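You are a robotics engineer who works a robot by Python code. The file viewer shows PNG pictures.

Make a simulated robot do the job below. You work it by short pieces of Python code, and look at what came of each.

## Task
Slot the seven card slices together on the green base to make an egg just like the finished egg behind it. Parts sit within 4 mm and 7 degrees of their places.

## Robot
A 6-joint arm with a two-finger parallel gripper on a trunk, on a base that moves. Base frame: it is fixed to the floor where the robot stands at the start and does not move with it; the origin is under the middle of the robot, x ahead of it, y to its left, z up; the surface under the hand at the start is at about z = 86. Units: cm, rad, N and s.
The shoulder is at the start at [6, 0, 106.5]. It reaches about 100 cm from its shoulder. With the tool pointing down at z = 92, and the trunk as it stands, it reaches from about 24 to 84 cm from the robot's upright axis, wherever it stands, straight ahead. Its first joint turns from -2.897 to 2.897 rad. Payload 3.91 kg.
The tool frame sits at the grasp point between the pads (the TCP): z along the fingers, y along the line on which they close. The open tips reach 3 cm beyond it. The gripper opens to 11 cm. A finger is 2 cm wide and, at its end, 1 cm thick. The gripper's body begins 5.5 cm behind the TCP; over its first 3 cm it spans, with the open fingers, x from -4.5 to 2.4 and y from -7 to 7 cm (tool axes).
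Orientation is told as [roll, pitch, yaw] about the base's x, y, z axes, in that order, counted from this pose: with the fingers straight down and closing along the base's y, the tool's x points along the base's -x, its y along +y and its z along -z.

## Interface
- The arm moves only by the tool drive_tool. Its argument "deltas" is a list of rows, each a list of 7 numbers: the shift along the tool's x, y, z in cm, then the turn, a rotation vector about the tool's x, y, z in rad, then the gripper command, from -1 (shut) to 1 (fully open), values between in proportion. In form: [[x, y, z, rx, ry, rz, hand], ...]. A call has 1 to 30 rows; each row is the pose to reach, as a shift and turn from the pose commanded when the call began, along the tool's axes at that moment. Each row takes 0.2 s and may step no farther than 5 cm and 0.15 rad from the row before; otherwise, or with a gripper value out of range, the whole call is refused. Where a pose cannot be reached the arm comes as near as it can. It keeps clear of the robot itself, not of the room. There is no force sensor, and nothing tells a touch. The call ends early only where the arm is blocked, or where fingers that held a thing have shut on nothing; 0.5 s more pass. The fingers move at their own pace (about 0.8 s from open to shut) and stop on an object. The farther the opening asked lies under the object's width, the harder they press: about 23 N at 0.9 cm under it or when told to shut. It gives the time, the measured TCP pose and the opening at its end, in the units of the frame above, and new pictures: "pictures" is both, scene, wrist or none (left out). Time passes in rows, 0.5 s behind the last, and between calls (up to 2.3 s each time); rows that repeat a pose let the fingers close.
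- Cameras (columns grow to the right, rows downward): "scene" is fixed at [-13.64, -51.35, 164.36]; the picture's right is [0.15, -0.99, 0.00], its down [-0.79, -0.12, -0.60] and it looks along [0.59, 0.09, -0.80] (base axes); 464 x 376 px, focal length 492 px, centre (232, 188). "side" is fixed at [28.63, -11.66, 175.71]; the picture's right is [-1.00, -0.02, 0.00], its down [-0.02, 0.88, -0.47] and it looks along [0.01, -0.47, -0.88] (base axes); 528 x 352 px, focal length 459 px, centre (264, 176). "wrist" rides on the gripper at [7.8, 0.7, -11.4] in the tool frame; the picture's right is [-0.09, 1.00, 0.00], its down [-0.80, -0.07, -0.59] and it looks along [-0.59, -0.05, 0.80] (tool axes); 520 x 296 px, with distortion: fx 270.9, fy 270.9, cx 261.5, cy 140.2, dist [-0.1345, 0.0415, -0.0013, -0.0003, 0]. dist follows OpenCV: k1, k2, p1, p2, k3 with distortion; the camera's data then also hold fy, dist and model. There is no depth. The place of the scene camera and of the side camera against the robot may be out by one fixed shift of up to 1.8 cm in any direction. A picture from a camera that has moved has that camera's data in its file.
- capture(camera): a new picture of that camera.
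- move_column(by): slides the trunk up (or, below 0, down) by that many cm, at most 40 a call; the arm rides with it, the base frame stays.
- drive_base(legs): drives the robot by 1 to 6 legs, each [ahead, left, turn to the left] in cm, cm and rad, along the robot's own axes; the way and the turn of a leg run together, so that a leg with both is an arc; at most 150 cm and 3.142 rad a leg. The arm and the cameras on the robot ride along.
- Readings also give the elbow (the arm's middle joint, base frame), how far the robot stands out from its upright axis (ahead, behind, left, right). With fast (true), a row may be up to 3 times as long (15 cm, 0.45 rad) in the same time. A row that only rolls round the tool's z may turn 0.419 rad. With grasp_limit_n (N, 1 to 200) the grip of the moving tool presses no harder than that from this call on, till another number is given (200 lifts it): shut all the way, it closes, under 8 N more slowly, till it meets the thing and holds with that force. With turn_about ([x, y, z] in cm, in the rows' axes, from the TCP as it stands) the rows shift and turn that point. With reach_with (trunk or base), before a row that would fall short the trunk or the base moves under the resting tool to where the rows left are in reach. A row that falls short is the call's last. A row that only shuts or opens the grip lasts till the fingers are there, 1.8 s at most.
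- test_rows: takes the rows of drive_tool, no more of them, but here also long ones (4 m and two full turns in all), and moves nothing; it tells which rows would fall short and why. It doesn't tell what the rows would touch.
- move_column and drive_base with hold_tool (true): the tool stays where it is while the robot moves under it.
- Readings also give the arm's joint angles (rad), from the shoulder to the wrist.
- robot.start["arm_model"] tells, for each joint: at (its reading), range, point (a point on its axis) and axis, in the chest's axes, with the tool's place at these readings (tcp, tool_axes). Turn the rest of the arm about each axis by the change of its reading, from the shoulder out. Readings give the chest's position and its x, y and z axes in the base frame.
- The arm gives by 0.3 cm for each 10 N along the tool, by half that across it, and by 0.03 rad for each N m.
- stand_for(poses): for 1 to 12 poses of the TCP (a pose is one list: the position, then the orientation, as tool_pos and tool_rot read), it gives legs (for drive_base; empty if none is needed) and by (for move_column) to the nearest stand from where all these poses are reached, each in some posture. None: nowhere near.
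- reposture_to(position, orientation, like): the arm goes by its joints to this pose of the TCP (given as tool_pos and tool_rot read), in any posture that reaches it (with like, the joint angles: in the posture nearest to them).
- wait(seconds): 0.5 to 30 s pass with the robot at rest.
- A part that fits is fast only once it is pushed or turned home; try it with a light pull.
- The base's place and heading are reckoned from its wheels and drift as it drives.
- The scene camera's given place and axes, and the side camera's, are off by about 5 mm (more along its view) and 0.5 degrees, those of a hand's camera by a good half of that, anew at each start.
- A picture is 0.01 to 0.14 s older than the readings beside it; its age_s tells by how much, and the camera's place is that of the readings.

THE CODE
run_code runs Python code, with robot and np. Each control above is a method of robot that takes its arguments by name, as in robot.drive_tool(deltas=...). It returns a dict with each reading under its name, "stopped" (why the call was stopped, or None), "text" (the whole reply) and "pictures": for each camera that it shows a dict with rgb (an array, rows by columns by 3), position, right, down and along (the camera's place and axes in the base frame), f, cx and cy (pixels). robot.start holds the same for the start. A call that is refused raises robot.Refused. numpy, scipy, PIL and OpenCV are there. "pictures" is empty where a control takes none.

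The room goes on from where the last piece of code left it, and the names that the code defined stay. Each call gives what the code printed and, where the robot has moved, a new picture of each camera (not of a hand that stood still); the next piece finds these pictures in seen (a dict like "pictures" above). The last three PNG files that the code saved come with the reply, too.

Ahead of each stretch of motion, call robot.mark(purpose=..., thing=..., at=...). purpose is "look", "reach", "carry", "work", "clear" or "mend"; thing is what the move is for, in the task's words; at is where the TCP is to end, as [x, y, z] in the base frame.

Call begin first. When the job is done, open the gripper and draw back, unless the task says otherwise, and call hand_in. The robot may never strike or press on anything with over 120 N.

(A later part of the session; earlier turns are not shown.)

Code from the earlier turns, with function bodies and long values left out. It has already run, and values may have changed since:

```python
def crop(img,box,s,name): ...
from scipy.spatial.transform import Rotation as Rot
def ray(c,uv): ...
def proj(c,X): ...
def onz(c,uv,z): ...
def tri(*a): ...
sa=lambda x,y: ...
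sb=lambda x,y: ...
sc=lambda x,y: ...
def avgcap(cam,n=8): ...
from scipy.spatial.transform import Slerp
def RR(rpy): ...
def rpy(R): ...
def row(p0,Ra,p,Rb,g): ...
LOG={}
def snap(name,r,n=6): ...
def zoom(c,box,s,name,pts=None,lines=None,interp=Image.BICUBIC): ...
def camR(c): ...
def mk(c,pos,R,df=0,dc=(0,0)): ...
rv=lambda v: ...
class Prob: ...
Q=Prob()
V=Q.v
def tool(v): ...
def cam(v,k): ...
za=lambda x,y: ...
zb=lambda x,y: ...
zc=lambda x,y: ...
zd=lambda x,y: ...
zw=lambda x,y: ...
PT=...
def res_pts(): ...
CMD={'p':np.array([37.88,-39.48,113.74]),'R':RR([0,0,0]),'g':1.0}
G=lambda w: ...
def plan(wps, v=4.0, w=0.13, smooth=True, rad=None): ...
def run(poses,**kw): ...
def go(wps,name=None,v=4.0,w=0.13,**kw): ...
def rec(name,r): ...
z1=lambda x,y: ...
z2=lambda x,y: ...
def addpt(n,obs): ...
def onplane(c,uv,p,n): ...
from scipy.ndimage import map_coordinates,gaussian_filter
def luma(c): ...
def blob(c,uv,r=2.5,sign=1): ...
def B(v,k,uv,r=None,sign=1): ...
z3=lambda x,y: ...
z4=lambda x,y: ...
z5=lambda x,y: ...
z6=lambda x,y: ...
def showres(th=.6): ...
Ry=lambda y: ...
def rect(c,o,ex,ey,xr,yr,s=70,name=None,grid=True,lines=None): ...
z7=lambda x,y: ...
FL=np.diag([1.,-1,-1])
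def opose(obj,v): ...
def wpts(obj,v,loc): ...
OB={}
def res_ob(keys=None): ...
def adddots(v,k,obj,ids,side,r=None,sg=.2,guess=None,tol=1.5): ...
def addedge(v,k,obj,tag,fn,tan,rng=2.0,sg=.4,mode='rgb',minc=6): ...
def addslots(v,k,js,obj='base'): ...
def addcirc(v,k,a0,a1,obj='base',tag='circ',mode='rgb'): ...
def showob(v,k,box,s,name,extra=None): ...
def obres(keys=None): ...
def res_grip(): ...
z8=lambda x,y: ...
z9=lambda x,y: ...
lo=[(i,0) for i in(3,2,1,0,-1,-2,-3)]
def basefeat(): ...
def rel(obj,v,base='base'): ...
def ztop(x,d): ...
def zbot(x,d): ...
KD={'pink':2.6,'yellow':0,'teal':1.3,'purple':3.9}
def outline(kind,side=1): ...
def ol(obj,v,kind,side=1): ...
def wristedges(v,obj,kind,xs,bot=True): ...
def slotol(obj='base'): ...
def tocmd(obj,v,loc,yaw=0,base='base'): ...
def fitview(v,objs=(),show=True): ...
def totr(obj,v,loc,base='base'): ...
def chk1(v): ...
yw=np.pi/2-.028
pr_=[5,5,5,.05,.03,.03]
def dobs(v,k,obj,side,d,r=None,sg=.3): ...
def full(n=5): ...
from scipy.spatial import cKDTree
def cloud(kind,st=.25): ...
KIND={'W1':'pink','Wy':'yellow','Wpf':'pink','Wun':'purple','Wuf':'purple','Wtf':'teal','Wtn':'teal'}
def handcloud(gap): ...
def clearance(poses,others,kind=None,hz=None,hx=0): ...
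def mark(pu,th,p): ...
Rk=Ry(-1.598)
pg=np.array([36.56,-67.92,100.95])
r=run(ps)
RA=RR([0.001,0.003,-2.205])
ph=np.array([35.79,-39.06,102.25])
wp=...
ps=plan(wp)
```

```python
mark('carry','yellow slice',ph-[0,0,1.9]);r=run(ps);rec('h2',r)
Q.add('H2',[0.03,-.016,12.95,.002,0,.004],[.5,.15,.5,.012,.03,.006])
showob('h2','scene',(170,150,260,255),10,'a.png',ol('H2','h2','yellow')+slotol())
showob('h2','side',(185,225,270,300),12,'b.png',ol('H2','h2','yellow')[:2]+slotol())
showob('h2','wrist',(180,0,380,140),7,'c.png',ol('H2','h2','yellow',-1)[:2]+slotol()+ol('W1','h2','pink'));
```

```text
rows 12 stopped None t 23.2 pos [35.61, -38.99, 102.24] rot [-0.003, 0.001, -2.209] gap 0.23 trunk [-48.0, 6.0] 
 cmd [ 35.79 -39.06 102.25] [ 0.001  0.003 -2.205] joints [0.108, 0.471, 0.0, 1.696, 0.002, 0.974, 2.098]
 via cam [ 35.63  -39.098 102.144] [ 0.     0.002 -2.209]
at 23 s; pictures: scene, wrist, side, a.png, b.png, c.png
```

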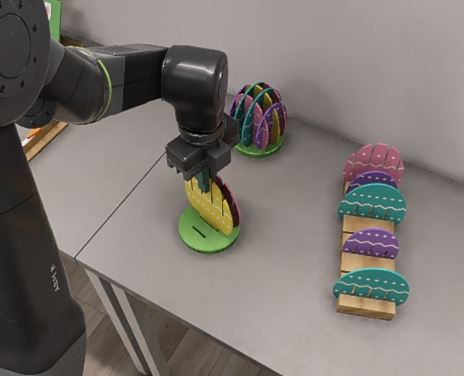

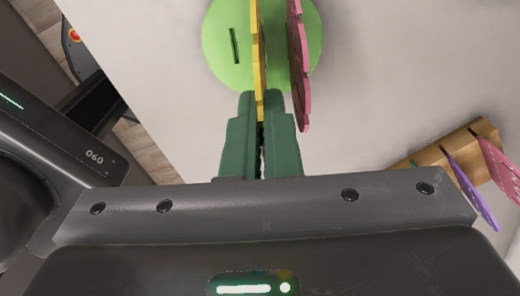

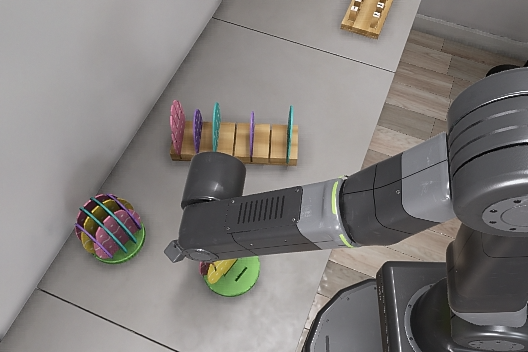

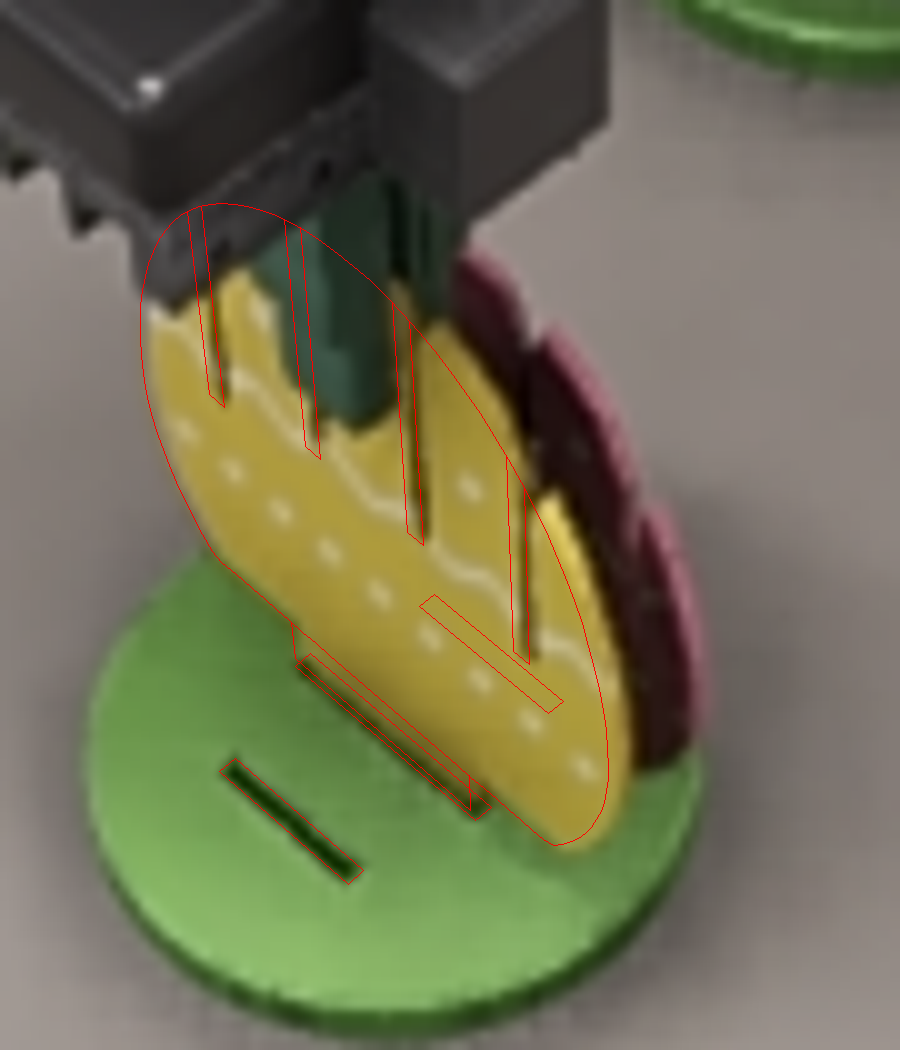

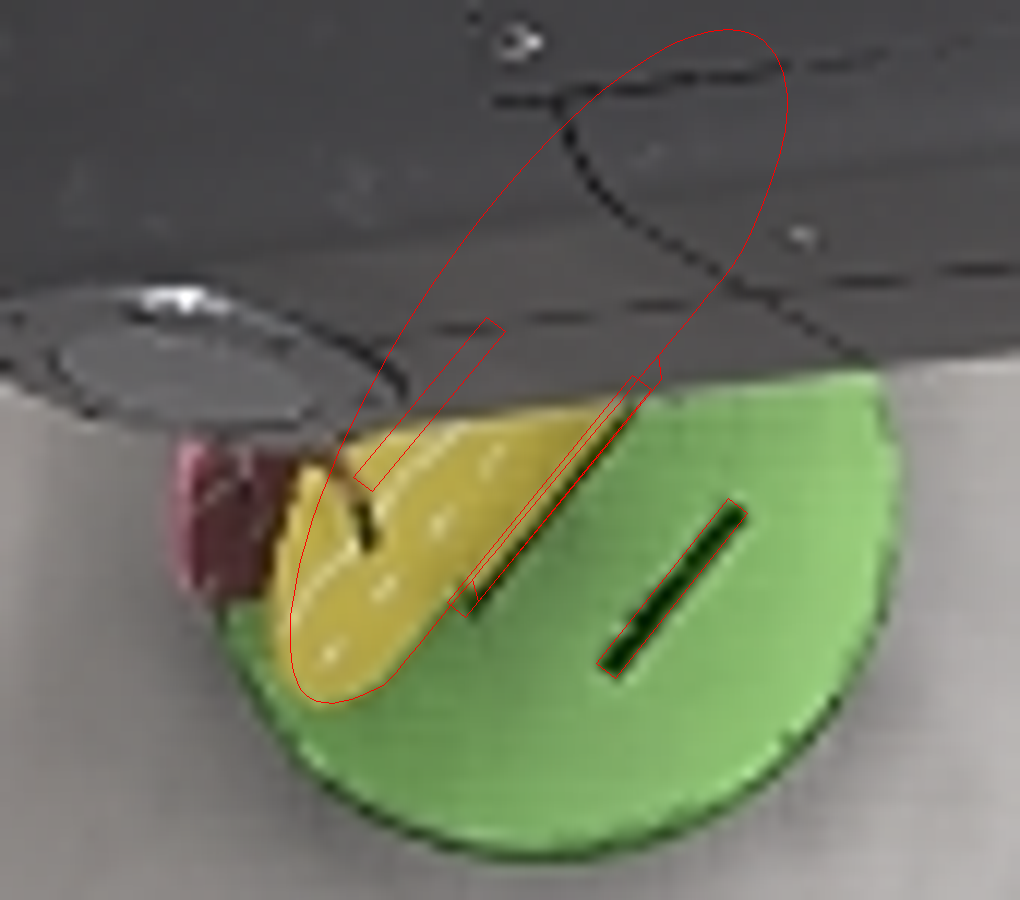

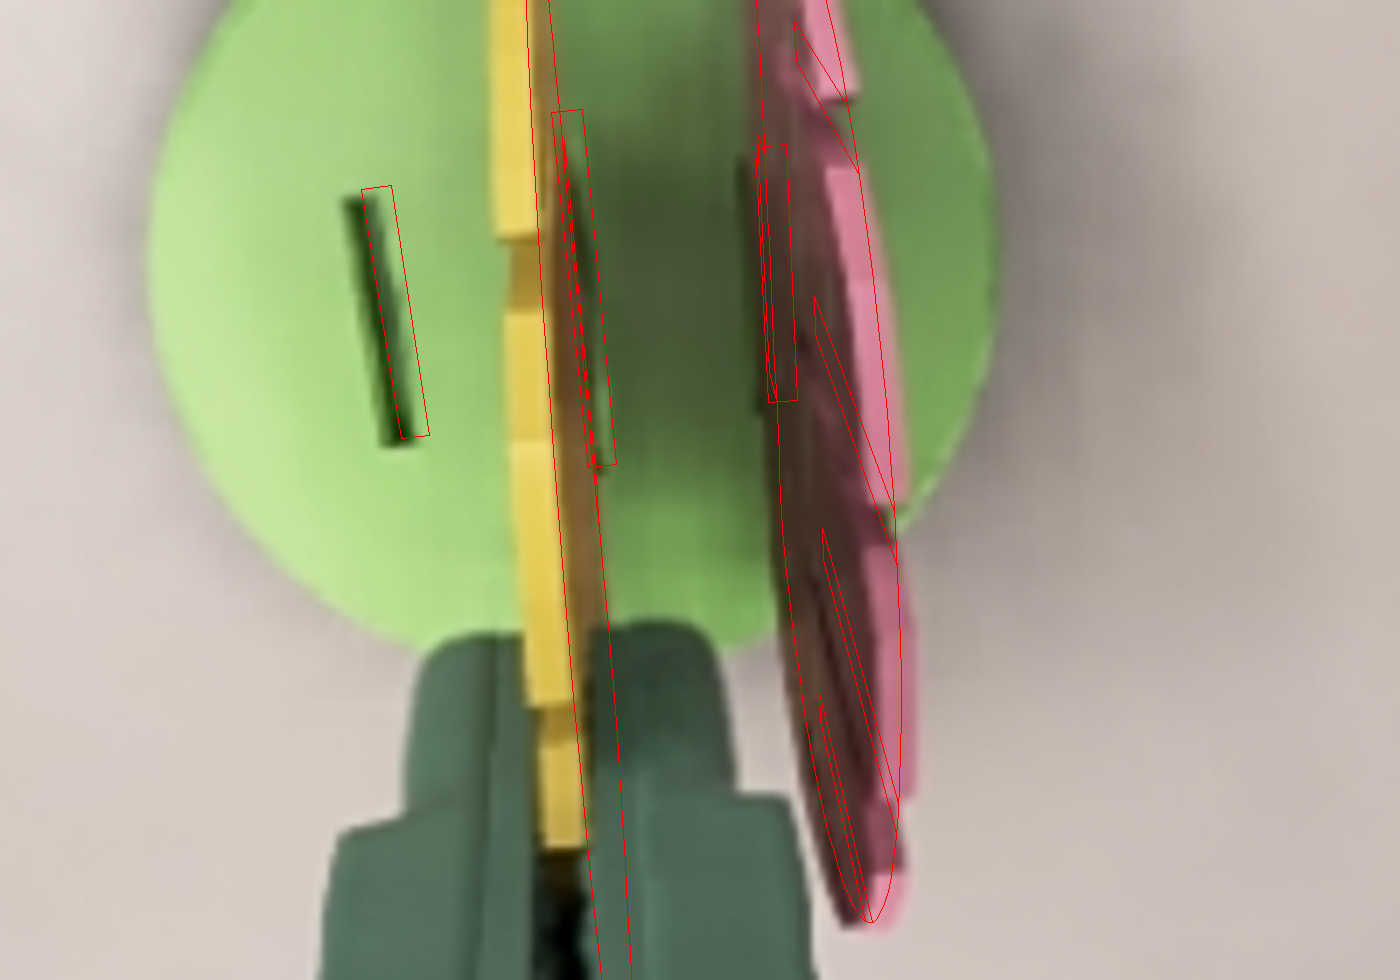

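```python
lo9=[(i,0) for i in range(4,-5,-1)]
zs=lambda x,y:(185+x/12,225+y/12)
adddots('h2','scene','H2',lo9+[(-2,1)],1,guess=[z8(*u) for u in[(183,430),(232,470),(281,511),(330,552),(380,594),(430,636),(480,679),(531,722),(582,766),(470,488)]],tol=.5)
adddots('h2','side','H2',[(4,0),(3,0),(2,0),(1,0)],1,guess=[zs(*u) for u in[(331,653),(385,587),(440,523),(492,457)]],r=2,tol=.5)
fitview('h2',['H2'],False)
for it in range(2):
    addslots('h2','wrist',(1,));wristedges('h2','H2','yellow',[1.9,2.2,2.5,2.8,4.4,4.7,5.0],bot=False);fitview('h2',['H2'],it)
print(rel('H2','h2'))
showob('h2','wrist',(215,0,325,130),9,'c.png',ol('H2','h2','yellow',-1)[:2]+slotol()+ol('W1','h2','pink')[:1]);
```

```text
cost 9.511007787441528 t [ 0.192 -0.051 -0.058 -0.001 -0.002 -0.   ] err [ 0.012  0.019 -0.068]
('h2', 'scene', 'H2', 'dots') 10 mean [ 0.01 -0.  ] rms 0.06
('h2', 'side', 'H2', 'dots') 4 mean [-0.01  0.  ] rms 0.03
('h2', 'wrist', 'base', 'ridge1') 9 mean -0.12 rms 0.2
('h2', 'wrist', 'base', 'ends1') 2 mean -0.07 rms 0.08
('h2', 'wrist', 'H2', 'topL') 7 mean -0.03 rms 0.16
H2 [-0.086 -0.025 13.155  0.002  0.005  0.005]
(array([-0.193,  0.019,  1.61 ]), array([ 0.169,  0.197, -0.371]))
at 23 s; pictures: c.png
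```

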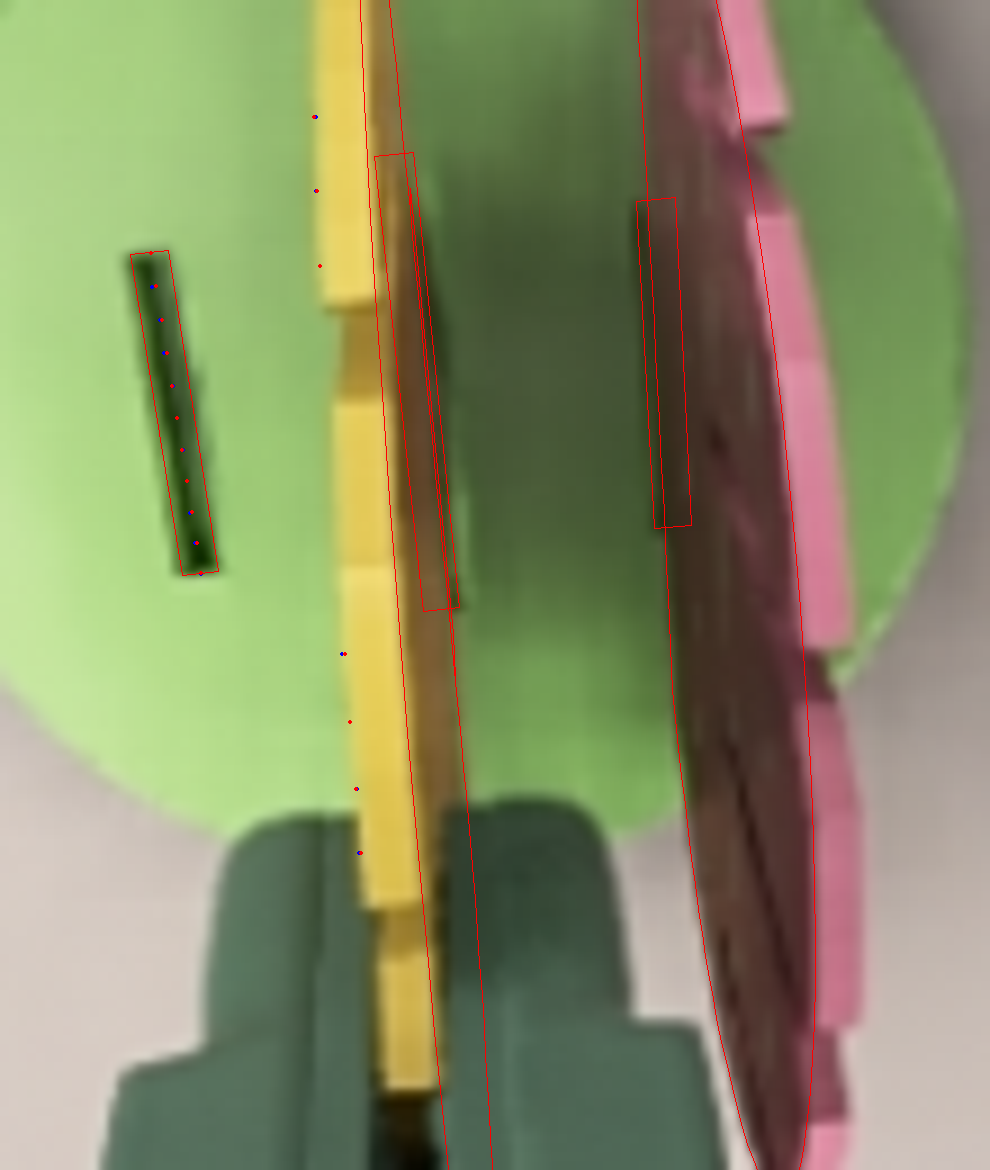

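```python
for n in V:
    if n[:2]=='t_' and n!='t_s0':Q.pr[n]=(np.zeros(6),np.array([.08,.06,.07,.0015,.0015,.0015]))
adddots('g2','scene','H2',[(4,0),(3,0),(2,0),(-4,0),(2,1)],1)
adddots('g2','wrist','Wtn',[(i,1) for i in range(3,-4,-1)],-1,r=5,tol=3,sg=.3)
adddots('g2','wrist','Wpf',[(2,1),(0,1),(-2,1)],1,r=6,tol=3,sg=.3)
adddots('g2','wrist','Wuf',[(1,1),(0,1),(-1,1)],1,r=5,tol=3,sg=.3)
adddots('h2','scene','Wtf',[(i,1) for i in range(3,-4,-1)]+[(i,0) for i in(4,3,1,-1,-3,-4)],1,tol=1)
adddots('h2','scene','Wun',[(i,1) for i in range(1,-2,-1)]+[(i,0) for i in(3,1,-1,-3)],1,tol=1)
adddots('h2','scene','Wtn',[(i,1) for i in range(3,-4,-1)]+[(i,0) for i in(4,3,1,-1,-3,-4)],1,tol=1)
adddots('g2','side','W1',lo+[(2,1),(0,1),(-2,1)],1,r=2,tol=.5)
full()
for n in V:
    if n[0] in 'WHbdc' or n in('t_g2','t_h2'):print(n,V[n],Q.sd[n])
obres(lambda k:k[0] in('g2','h2') or k[2] in('Wy','Wtf'));print(rel('H2','h2'),rel('W1','h2'))
showob('g2','wrist',(30,0,510,170),3.2,'a.png');showob('h2','scene',(325,135,420,325),6,'b.png');
```

```text
cost 106.01923588611449 978 224
c_scene [ 0.023 -0.376  0.316  0.    -0.006  0.006] [0.367 0.373 0.468 0.002 0.001 0.001]
c_side [ 0.33  -0.041 -0.021 -0.     0.     0.001] [0.379 0.371 0.461 0.002 0.002 0.002]
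c_wrist [ 0.011 -0.158  0.336 -0.001 -0.002  0.004] [0.019 0.039 0.044 0.002 0.001 0.001]
base [ 35.849 -38.921  87.413   0.943] [0.029 0.028 0.045 0.003]
bgeo [6.    2.44  1.742 0.2   2.587] [0.3   0.008 0.007 0.05  0.006]
dots [3.455 9.266] [0.019 0.03 ]
H1 [ 0.047 -0.009 12.129  0.001  0.002  0.003] [0.032 0.018 0.046 0.002 0.003 0.002]
Wtn [ 24.487 -67.665  86.625  -0.03    0.002   1.543] [0.051 0.044 0.059 0.004 0.003 0.002]
W1 [ 37.985 -40.52   87.384  -0.001  -0.001   0.941] [0.031 0.03  0.028 0.004 0.003 0.004]
Wy [ 36.492 -67.948  87.862   0.025   0.001   1.544] [0.045 0.041 0.064 0.003 0.003 0.003]
Wpf [ 48.42  -68.203  87.802   0.038  -0.015   1.549] [0.075 0.062 0.079 0.007 0.005 0.006]
Wun [ 32.474 -67.877  86.644  -0.002   0.003   1.542] [0.053 0.045 0.069 0.004 0.004 0.006]
Wuf [ 44.454 -68.197  86.591   0.001   0.001   1.545] [0.082 0.085 0.077 0.008 0.008 0.008]
Wtf [ 40.44  -68.088  86.667  -0.03    0.002   1.543] [0.054 0.045 0.064 0.004 0.003 0.003]
t_g2 [ 0.072  0.011  0.051 -0.     0.001  0.   ] [0.039 0.027 0.036 0.001 0.001 0.001]
t_h2 [ 0.179 -0.037 -0.115 -0.001 -0.001  0.   ] [0.034 0.028 0.045 0.001 0.001 0.001]
H2 [-0.093 -0.017 13.086  0.001  0.001  0.004] [0.037 0.031 0.053 0.003 0.004 0.003]
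('a2', 'wrist', 'Wy', 'dots') 9 mean [-0.05  0.07] rms 0.17
('g1', 'wrist', 'Wy', 'dots') 10 mean [ 0.02 -0.05] rms 0.19
('s0', 'scene', 'Wy', 'dots') 7 mean [-0.06 -0.09] rms 0.11
('a2', 'wrist', 'Wtf', 'dots') 7 mean [0.02 0.04] rms 0.13
('c1', 'wrist', 'Wtf', 'dots') 3 mean [-0.14 -0.11] rms 0.16
('s0', 'scene', 'Wtf', 'dots') 1 mean [ 0.03 -0.01] rms 0.02
('h2', 'scene', 'H2', 'dots') 10 mean [ 0.02 -0.02] rms 0.07
('h2', 'side', 'H2', 'dots') 4 mean [ 0.03 -0.04] rms 0.05
('h2', 'wrist', 'base', 'ridge1') 9 mean -0.11 rms 0.2
('h2', 'wrist', 'base', 'ends1') 2 mean 0.05 rms 0.05
('h2', 'wrist', 'H2', 'topL') 7 mean 0.0 rms 0.15
('g2', 'scene', 'H2', 'dots') 5 mean [-0.06  0.04] rms 0.13
('g2', 'wrist', 'Wtn', 'dots') 7 mean [ 0.04 -0.3 ] rms 0.8
('g2', 'wrist', 'Wpf', 'dots') 3 mean [ 0.13 -0.24] rms 0.21
('g2', 'wrist', 'Wuf', 'dots') 3 mean [0.05 0.24] rms 0.18
('h2', 'scene', 'Wtf', 'dots') 13 mean [-0.   -0.01] rms 0.06
('h2', 'scene', 'Wun', 'dots') 7 mean [-0.   -0.01] rms 0.04
('h2', 'scene', 'Wtn', 'dots') 13 mean [0.01 0.01] rms 0.06
('g2', 'side', 'W1', 'dots') 10 mean [-0.04  0.02] rms 0.09
(array([-0.201,  0.024,  1.626]), array([ 0.164,  0.023, -0.383])) (array([-0.04 , -2.668, -0.03 ]), array([-0.058, -0.068, -0.111]))
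at 23 s; pictures: a.png, b.png
```

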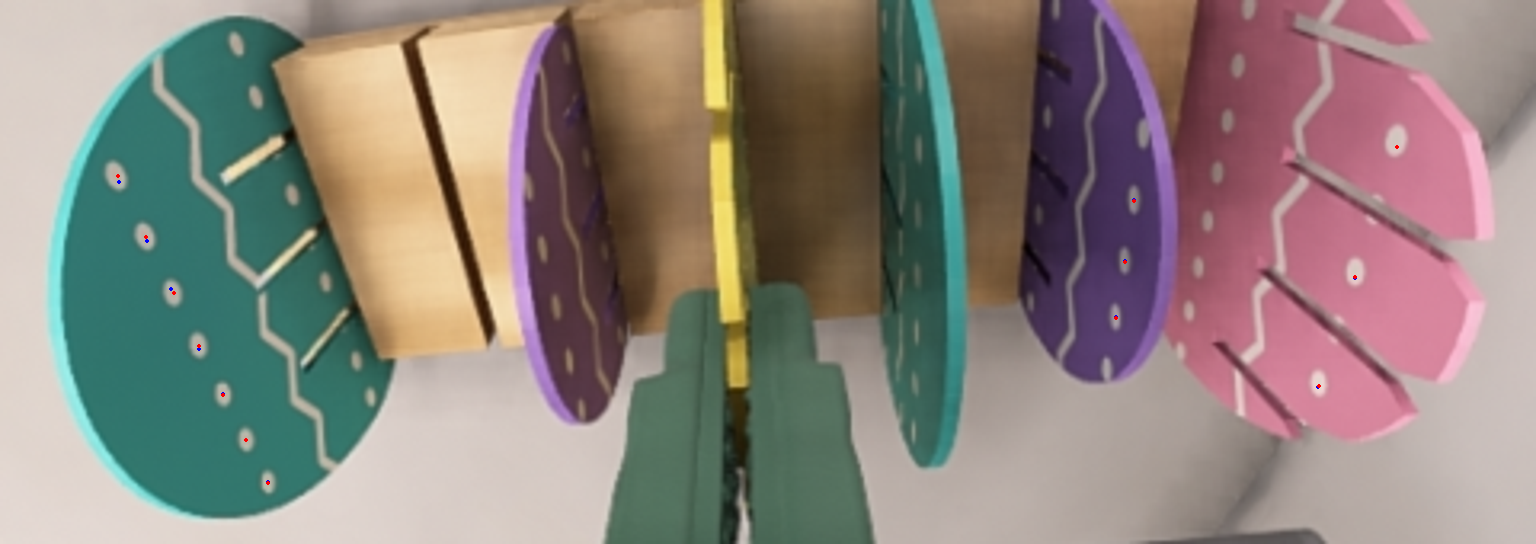

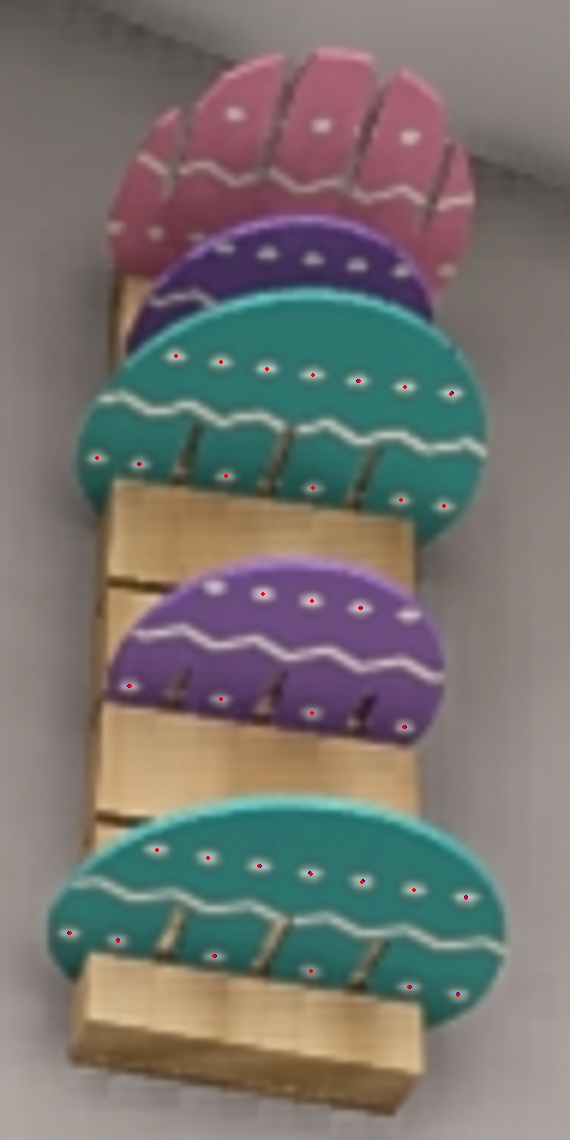

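```python
def blob(c,uv,r=2.5,sign=1):
    Y=sign*luma(c);u,v=uv;x0=max(0,int(u-15));y0=max(0,int(v-15));Y=Y[y0:y0+31,x0:x0+31]
    for it in range(8):
        g=np.arange(-r-1,r+1.01,.25);gx,gy=np.meshgrid(g,g);rr=np.hypot(gx,gy)
        a=map_coordinates(Y,[v+gy-.5-y0,u+gx-.5-x0],order=3,mode='nearest')
        bg=np.median(a[(rr>r)&(rr<r+1)]);pk=a[rr<r*.7].max();w=np.clip(a-(bg+.35*(pk-bg)),0,None)*(rr<r)
        if w.sum()<=0:return tuple(uv)
        u+=(w*gx).sum()/w.sum();v+=(w*gy).sum()/w.sum()
    if np.hypot(u-uv[0],v-uv[1])>max(1.0,r*.6): return tuple(uv)
    return (u,v)
adddots('g2','wrist','Wtn',[(i,1) for i in range(3,-4,-1)],-1,r=6,tol=.25,sg=.3)
adddots('g2','wrist','Wpf',[(2,1),(0,1),(-2,1)]+[(i,0) for i in(2,1,0,-1,-2)],1,r=6,tol=2,sg=.3)
def toyaw(obj,v,loc,yaw=0,base='base'):
    e=np.radians(rel(obj,v,base)[1][2]);return totr(obj,v,loc,base),rv([0,0,yaw-e])@LOG[v]['cmd']['R']
p,R=toyaw('H2','h2',[0,-.02,1.28]);r=go([(p,R,None)],'j1',v=.3)
def chk2(v):
    for it in range(2):
        adddots(v,'scene','H2',lo9+[(-2,1)],1,tol=1.25-it);adddots(v,'side','H2',[(4,0),(3,0),(2,0),(1,0)],1,r=2,tol=1-.75*it)
        if it:addslots(v,'wrist',(1,))
        fitview(v,(),it)
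    print(rel('H2',v));showob(v,'scene',(175,160,250,255),9,'b.png',slotol()[2:]);
chk2('j1')
```

```text
rows 2 stopped None t 24.1 pos [35.92, -38.86, 101.93] rot [-0.003, 0.0, -2.202] gap 0.23 trunk [-48.0, 6.0] 
 cmd [ 35.943 -38.923 101.904] [ 0.001  0.003 -2.198] joints [0.106, 0.478, 0.0, 1.696, 0.002, 0.969, 2.091]
 via cam [ 35.782 -38.903 101.933] [ 0.    -0.    -2.199]
cost 3.5166428410060724 t [-0.021 -0.07  -0.042 -0.001 -0.     0.001] err [-0.044 -0.008 -0.017]
('j1', 'scene', 'H2', 'dots') 10 mean [ 0. -0.] rms 0.06
('j1', 'side', 'H2', 'dots') 4 mean [-0.05 -0.06] rms 0.07
('j1', 'wrist', 'base', 'ridge1') 9 mean -0.08 rms 0.18
('j1', 'wrist', 'base', 'ends1') 2 mean 0.08 rms 0.08
(array([-0.082,  0.001,  1.389]), array([0.212, 0.122, 0.05 ]))
at 24 s; pictures: scene, wrist, side, b.png
```

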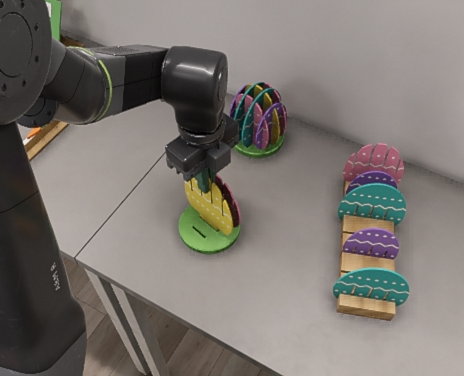

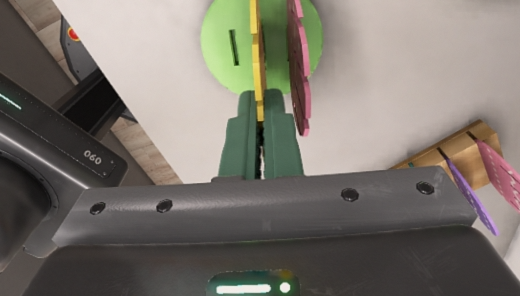

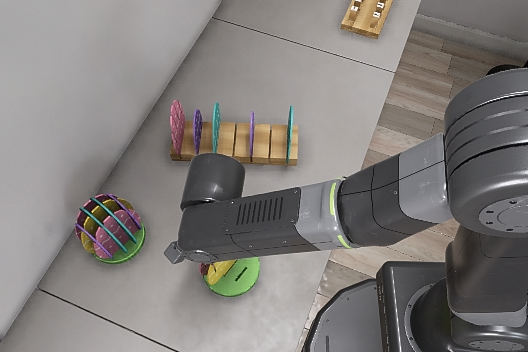

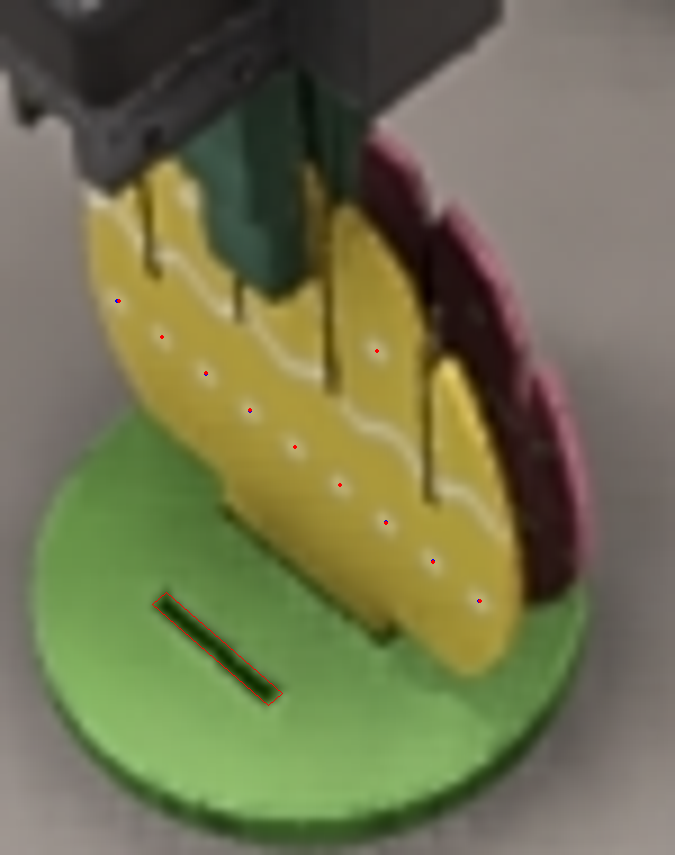

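```python
r=run([(totr('H2','j1',[-.01,-.01,z]),CMD['R'],-1.) for z in(1.28,1.05,.75)]);rec('j2',r);chk2('j2')
```

```text
rows 3 stopped None t 25.0 pos [35.86, -38.87, 101.28] rot [-0.003, 0.0, -2.202] gap 0.23 trunk [-48.0, 6.0] 
 cmd [ 35.995 -38.871 101.266] [ 0.001  0.003 -2.198] joints [0.106, 0.49, 0.0, 1.7, 0.002, 0.953, 2.093]
 via cam [ 35.778 -39.029 101.427] [-0.001 -0.001 -2.2  ]
cost 6.197914385531296 t [ 0.111 -0.038 -0.009 -0.    -0.001  0.001] err [-0.023 -0.037  0.005]
('j2', 'scene', 'H2', 'dots') 10 mean [-0.01  0.01] rms 0.08
('j2', 'side', 'H2', 'dots') 4 mean [-0.   -0.07] rms 0.1
('j2', 'wrist', 'base', 'ridge1') 9 mean -0.07 rms 0.21
('j2', 'wrist', 'base', 'ends1') 2 mean 0.06 rms 0.14
(array([-0.009, -0.049,  0.772]), array([0.19 , 0.066, 0.052]))
at 25 s; pictures: scene, wrist, side, b.png
```

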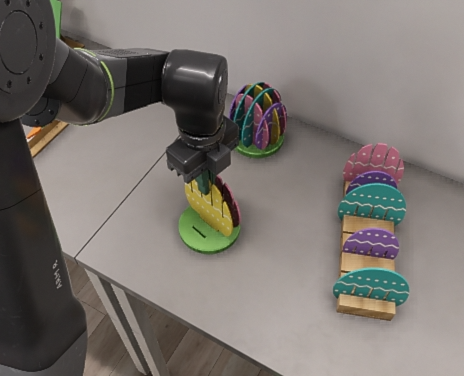

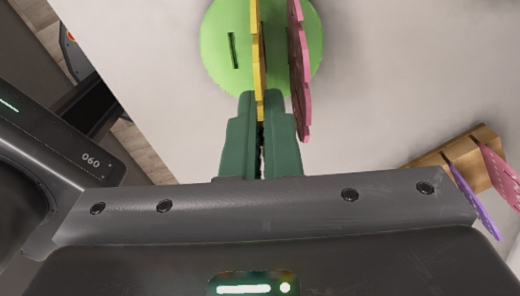

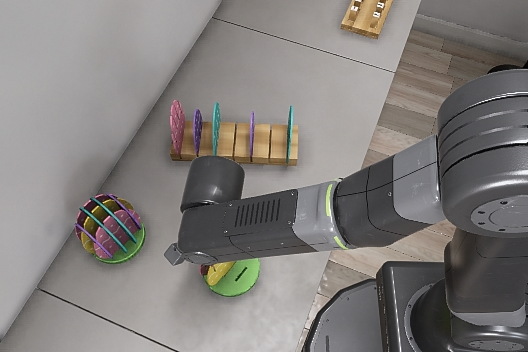

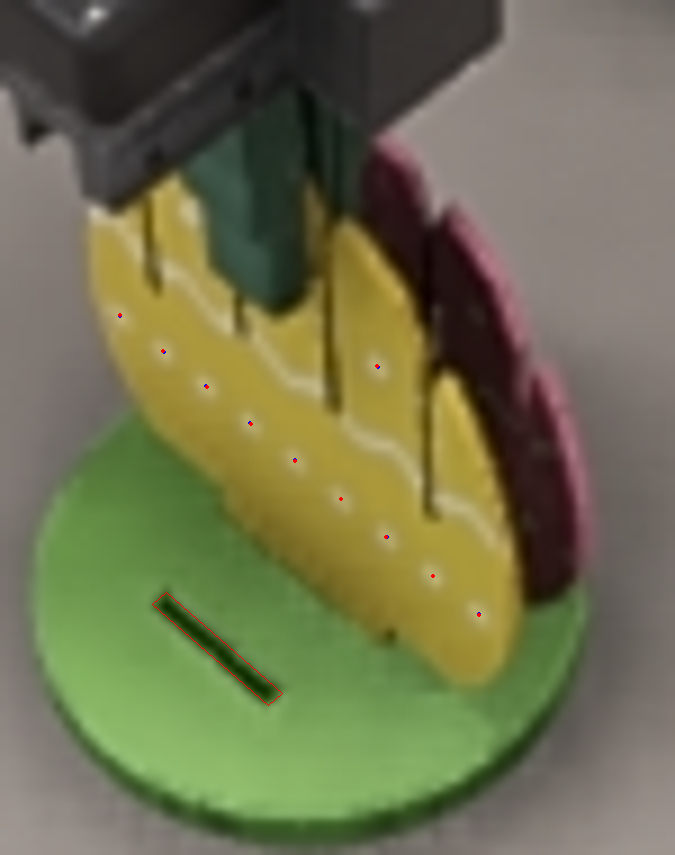

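```python
p=totr('H2','j2',[-.01,-.01,-.18]);mark('work','yellow slice',p)
r=go([(p,None,None)],'j3',v=.5);chk2('j3')
```

```text
rows 2 stopped None t 25.8 pos [35.93, -38.81, 100.5] rot [0.002, 0.001, -2.2] gap 0.23 trunk [-48.0, 6.0] 
 cmd [ 35.962 -38.85  100.314] [ 0.001  0.003 -2.198] joints [0.105, 0.503, 0.0, 1.71, 0.0, 0.927, 2.094]
 via cam [ 35.729 -38.926 100.519] [ 0.003  0.001 -2.199]
cost 8.37585897545339 t [-0.016 -0.067  0.005 -0.    -0.    -0.   ] err [-0.048 -0.028  0.191]
('j3', 'scene', 'H2', 'dots') 10 mean [ 0.   -0.02] rms 0.08
('j3', 'side', 'H2', 'dots') 4 mean [0.14 0.14] rms 0.28
('j3', 'wrist', 'base', 'ridge1') 9 mean 0.03 rms 0.19
('j3', 'wrist', 'base', 'ends1') 2 mean 0.01 rms 0.11
(array([-0.006, -0.038,  0.006]), array([-0.041,  0.017,  0.12 ]))
at 26 s; pictures: scene, wrist, side, b.png
```

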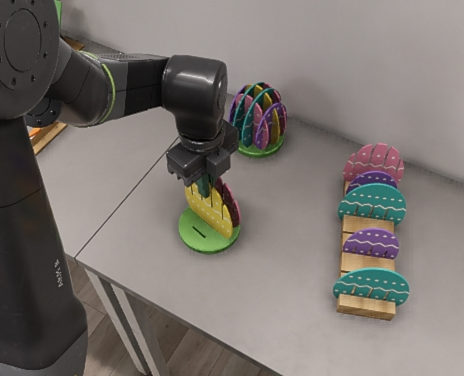

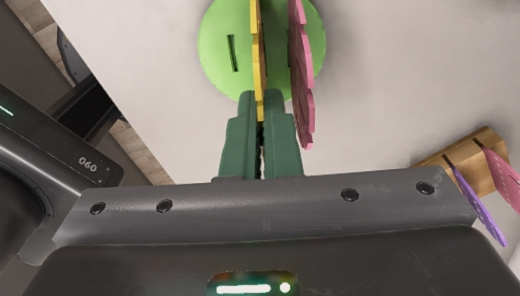

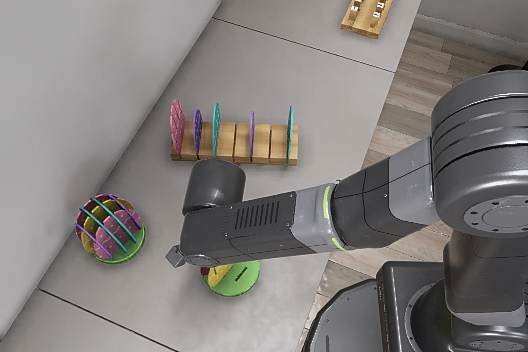

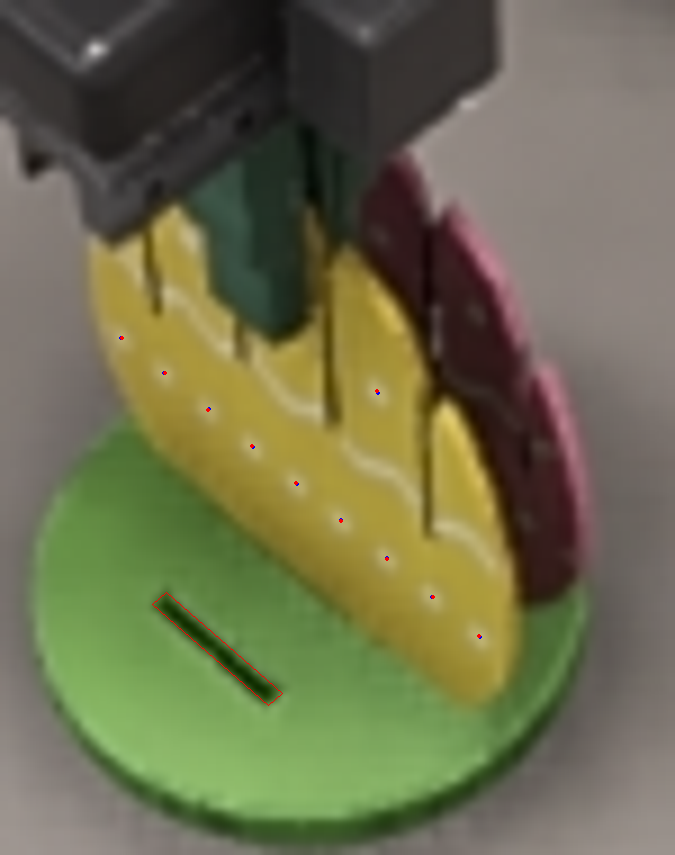

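```python
pt,Rt=tool('c1');c=cam('c1','wrist')
for uv in[(748,445),(778,566),(812,570),(828,680),(868,875),(540,585),(490,597),(478,700)]:print(Rt.T@(onplane(c,z6(*uv),pt+Rt[:,0]*1.0,Rt[:,0])-pt))
pp,Rp=opose('H2','j3');Q.add('W2',np.r_[pp,0,0,V['base'][3]],[.05,.05,.03,.1,.01,.02]);KIND['W2']='yellow'
pc=CMD['p'].copy();mark('clear','yellow slice',pc+[0,0,5.5]);g=G(1.35)
r=run([(pc,CMD['R'],g)]+[(pc+[0,0,z],CMD['R'],g) for z in(1.2,3.8,5.5)]);rec('r2',r)
pg=np.array([48.56,-68.27,100.45])
ps=plan([(pg+[0,1.5,4.8],Rk,G(2.4)),(pg+[.1,0,3.3],Rk,None,2.5),(pg,Rk,None,2.0)]);cl=clearance(ps,list(KIND));print(cl)
assert cl.min()>.6 and r['finger_gap']>1
ps.append((pg,Rk,-1.))
mark('reach','second pink slice',pg);r=run(ps);rec('g3',r)
showob('r2','scene',(175,160,250,255),9,'b.png',ol('W2','r2','yellow'));
```

```text
[1.    1.085 2.842]
[1.    1.225 0.175]
[1.    1.541 0.054]
[ 1.     1.509 -1.74 ]
[ 1.     1.554 -4.108]
[ 1.    -1.078  0.174]
[ 1.    -1.554  0.028]
[ 1.    -1.49  -1.648]
rows 4 stopped None t 27.5 pos [35.99, -38.77, 105.78] rot [0.0, 0.001, -2.2] gap 1.34 trunk [-48.0, 6.0] 
 cmd [ 35.962 -38.85  105.814] [ 0.001  0.003 -2.198] joints [0.106, 0.417, 0.0, 1.648, 0.002, 1.075, 2.093]
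 via cam [ 35.707 -38.998 105.734] [ 0.     0.001 -2.2  ]
[2.37 2.44 3.7  6.03 9.07 7.98 5.17 3.2  2.27 1.06 0.92 0.89]
rows 13 stopped None t 31.6 pos [48.63, -68.21, 100.5] rot [-0.003, 0.001, -1.601] gap 0.25 trunk [-48.0, 6.0] 
 cmd [ 48.56 -68.27 100.45] [ 0.     0.    -1.598] joints [0.543, 0.988, 0.0, 0.82, -0.002, 1.335, 1.056]
 via cam [ 48.38  -68.279 100.512] [-0.004  0.001 -1.602]
at 32 s; pictures: scene, wrist, side, b.png
```

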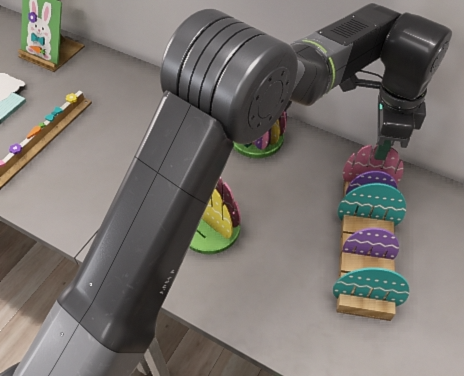

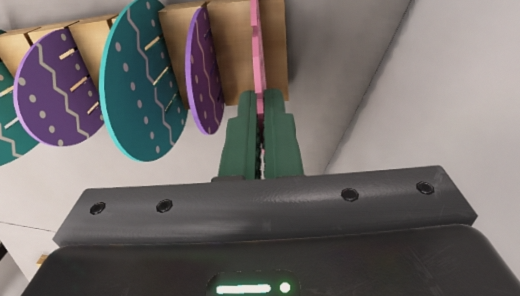

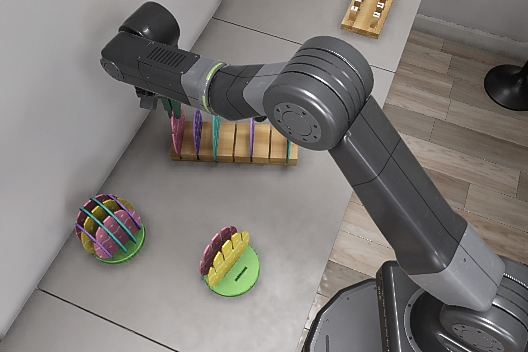

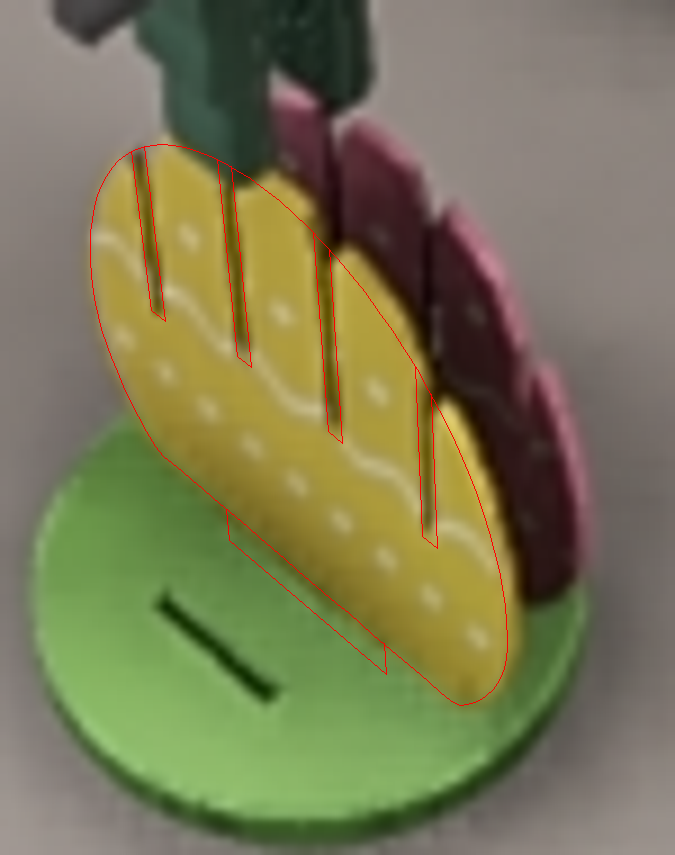

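```python
def handcloud(gap):
    P_=[[x,s*(gap/2+y),z] for s in(-1,1) for x in(-1,-.5,0,.5,1) for z in np.arange(3,-5.6,-.25) for y in np.linspace(0,1.05 if z>.2 else 1.45,4)]
    P_+=[[x,y,-5.5] for x in np.arange(-4.5,2.5,.5) for y in np.arange(-7,7.1,.5)]
    return np.array(P_)
KIND.pop('Wpf');OB.pop(('j3','side','H2','dots'))
RA=RR([0.001,0.003,-2.199]);ph=np.array([33.82,-37.42,101.75])
wp=[(pg+[0,0,3.2],Rk,None,2.5),([47.2,-57,106],Ry(-1.62),None),([43,-53.5,106.5],Ry(-1.78),None),([32,-51,106],Ry(-2.1),None),([29.8,-46,105],RA,None),([32,-39.2,103.2],RA,None),(ph,RA,None,2.2)]
ps=plan(wp);cl=clearance(ps,list(KIND),'pink',12.7);print(cl)
assert cl.min()>1.2
mark('carry','second pink slice',ph-[0,0,1.6]);r=run(ps);rec('h3',r)
Q.add('H3',[0.0,-.016,12.72,.001,0,.004],[.5,.15,.5,.012,.03,.006])
showob('h3','scene',(160,155,250,260),10,'a.png',ol('H3','h3','pink')+slotol()[2:])
showob('h3','side',(185,225,270,300),12,'b.png',ol('H3','h3','pink')[:2]+slotol()[2:])
showob('h3','wrist',(200,0,400,150),7,'c.png',ol('H3','h3','pink',-1)[:2]+slotol()+ol('W1','h3','pink')+ol('W2','h3','yellow'));
```

```text
[2.92 3.43 3.35 2.76 2.54 4.05 4.74 3.77 2.06 0.19 0.25 1.65 1.53 1.36]
Traceback (most recent call last):
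  File "code35", line 10, in <module>
    assert cl.min()>1.2
           ^^^^^^^^^^^^
AssertionError
at 32 s; pictures: none, as the robot has not moved
```

```python
wp=[(pg+[0,0,3.2],Rk,None,2.5),([46.5,-60,111.5],Ry(-1.68),None),([39,-49,116],Ry(-2.05),None),([33.3,-41,115],RA,None),([33.1,-37.6,109],RA,None),(ph,RA,None,3)]
ps=plan(wp);cl=clearance(ps,list(KIND),'pink',12.7);print(cl)
assert cl.min()>1.2
mark('carry','second pink slice',ph-[0,0,1.6]);r=run(ps);rec('h3',r)
Q.add('H3',[0.0,-.016,12.72,.001,0,.004],[.5,.15,.5,.012,.03,.006])
showob('h3','scene',(160,155,250,260),10,'a.png',ol('H3','h3','pink')+slotol()[2:])
showob('h3','side',(185,225,270,300),12,'b.png',ol('H3','h3','pink')[:2]+slotol()[2:])
showob('h3','wrist',(200,0,400,150),7,'c.png',ol('H3','h3','pink',-1)[:2]+slotol()+ol('W1','h3','pink')+ol('W2','h3','yellow'));
```

```text
[2.92 3.44 3.06 2.28 2.31 4.65 6.38 8.2  5.43 2.79 1.11 0.77 2.17 2.83 1.45 1.36]
Traceback (most recent call last):
  File "code36", line 4, in <module>
    assert cl.min()>1.2
           ^^^^^^^^^^^^
AssertionError
at 32 s; pictures: none, as the robot has not moved
```

```python
wp=[(pg+[0,0,3.2],Rk,None,2.5),([46.5,-60,111.5],Ry(-1.68),None),([39,-49,116],Ry(-2.05),None),([32.6,-39.8,115.3],RA,None),([32.8,-37.3,109],RA,None),(ph,RA,None,3)]
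ps=plan(wp);cl=clearance(ps,list(KIND),'pink',12.7);print(cl)
assert cl.min()>1.2
mark('carry','second pink slice',ph-[0,0,1.6]);r=run(ps);rec('h3',r)
Q.add('H3',[0.0,-.016,12.72,.001,0,.004],[.5,.15,.5,.012,.03,.006])
showob('h3','scene',(160,155,250,260),10,'a.png',ol('H3','h3','pink')+slotol()[2:])
showob('h3','side',(185,225,270,300),12,'b.png',ol('H3','h3','pink')[:2]+slotol()[2:])
showob('h3','wrist',(200,0,400,150),7,'c.png',ol('H3','h3','pink',-1)[:2]+slotol()+ol('W1','h3','pink')+ol('W2','h3','yellow'));
```

```text
[2.92 3.46 3.01 2.27 2.37 4.94 6.64 7.82 4.89 2.75 1.4  1.67 2.88 3.08 1.54 1.36]
rows 16 stopped None t 36.0 pos [33.87, -37.3, 101.66] rot [-0.002, -0.001, -2.201] gap 0.25 trunk [-48.0, 6.0] 
 cmd [ 33.82 -37.42 101.75] [ 0.001  0.003 -2.199] joints [0.073, 0.438, 0.0, 1.766, 0.0, 0.937, 2.126]
 via cam [ 33.744 -37.478 101.729] [-0.    -0.002 -2.201]
at 36 s; pictures: scene, wrist, side, a.png, b.png, c.png
```

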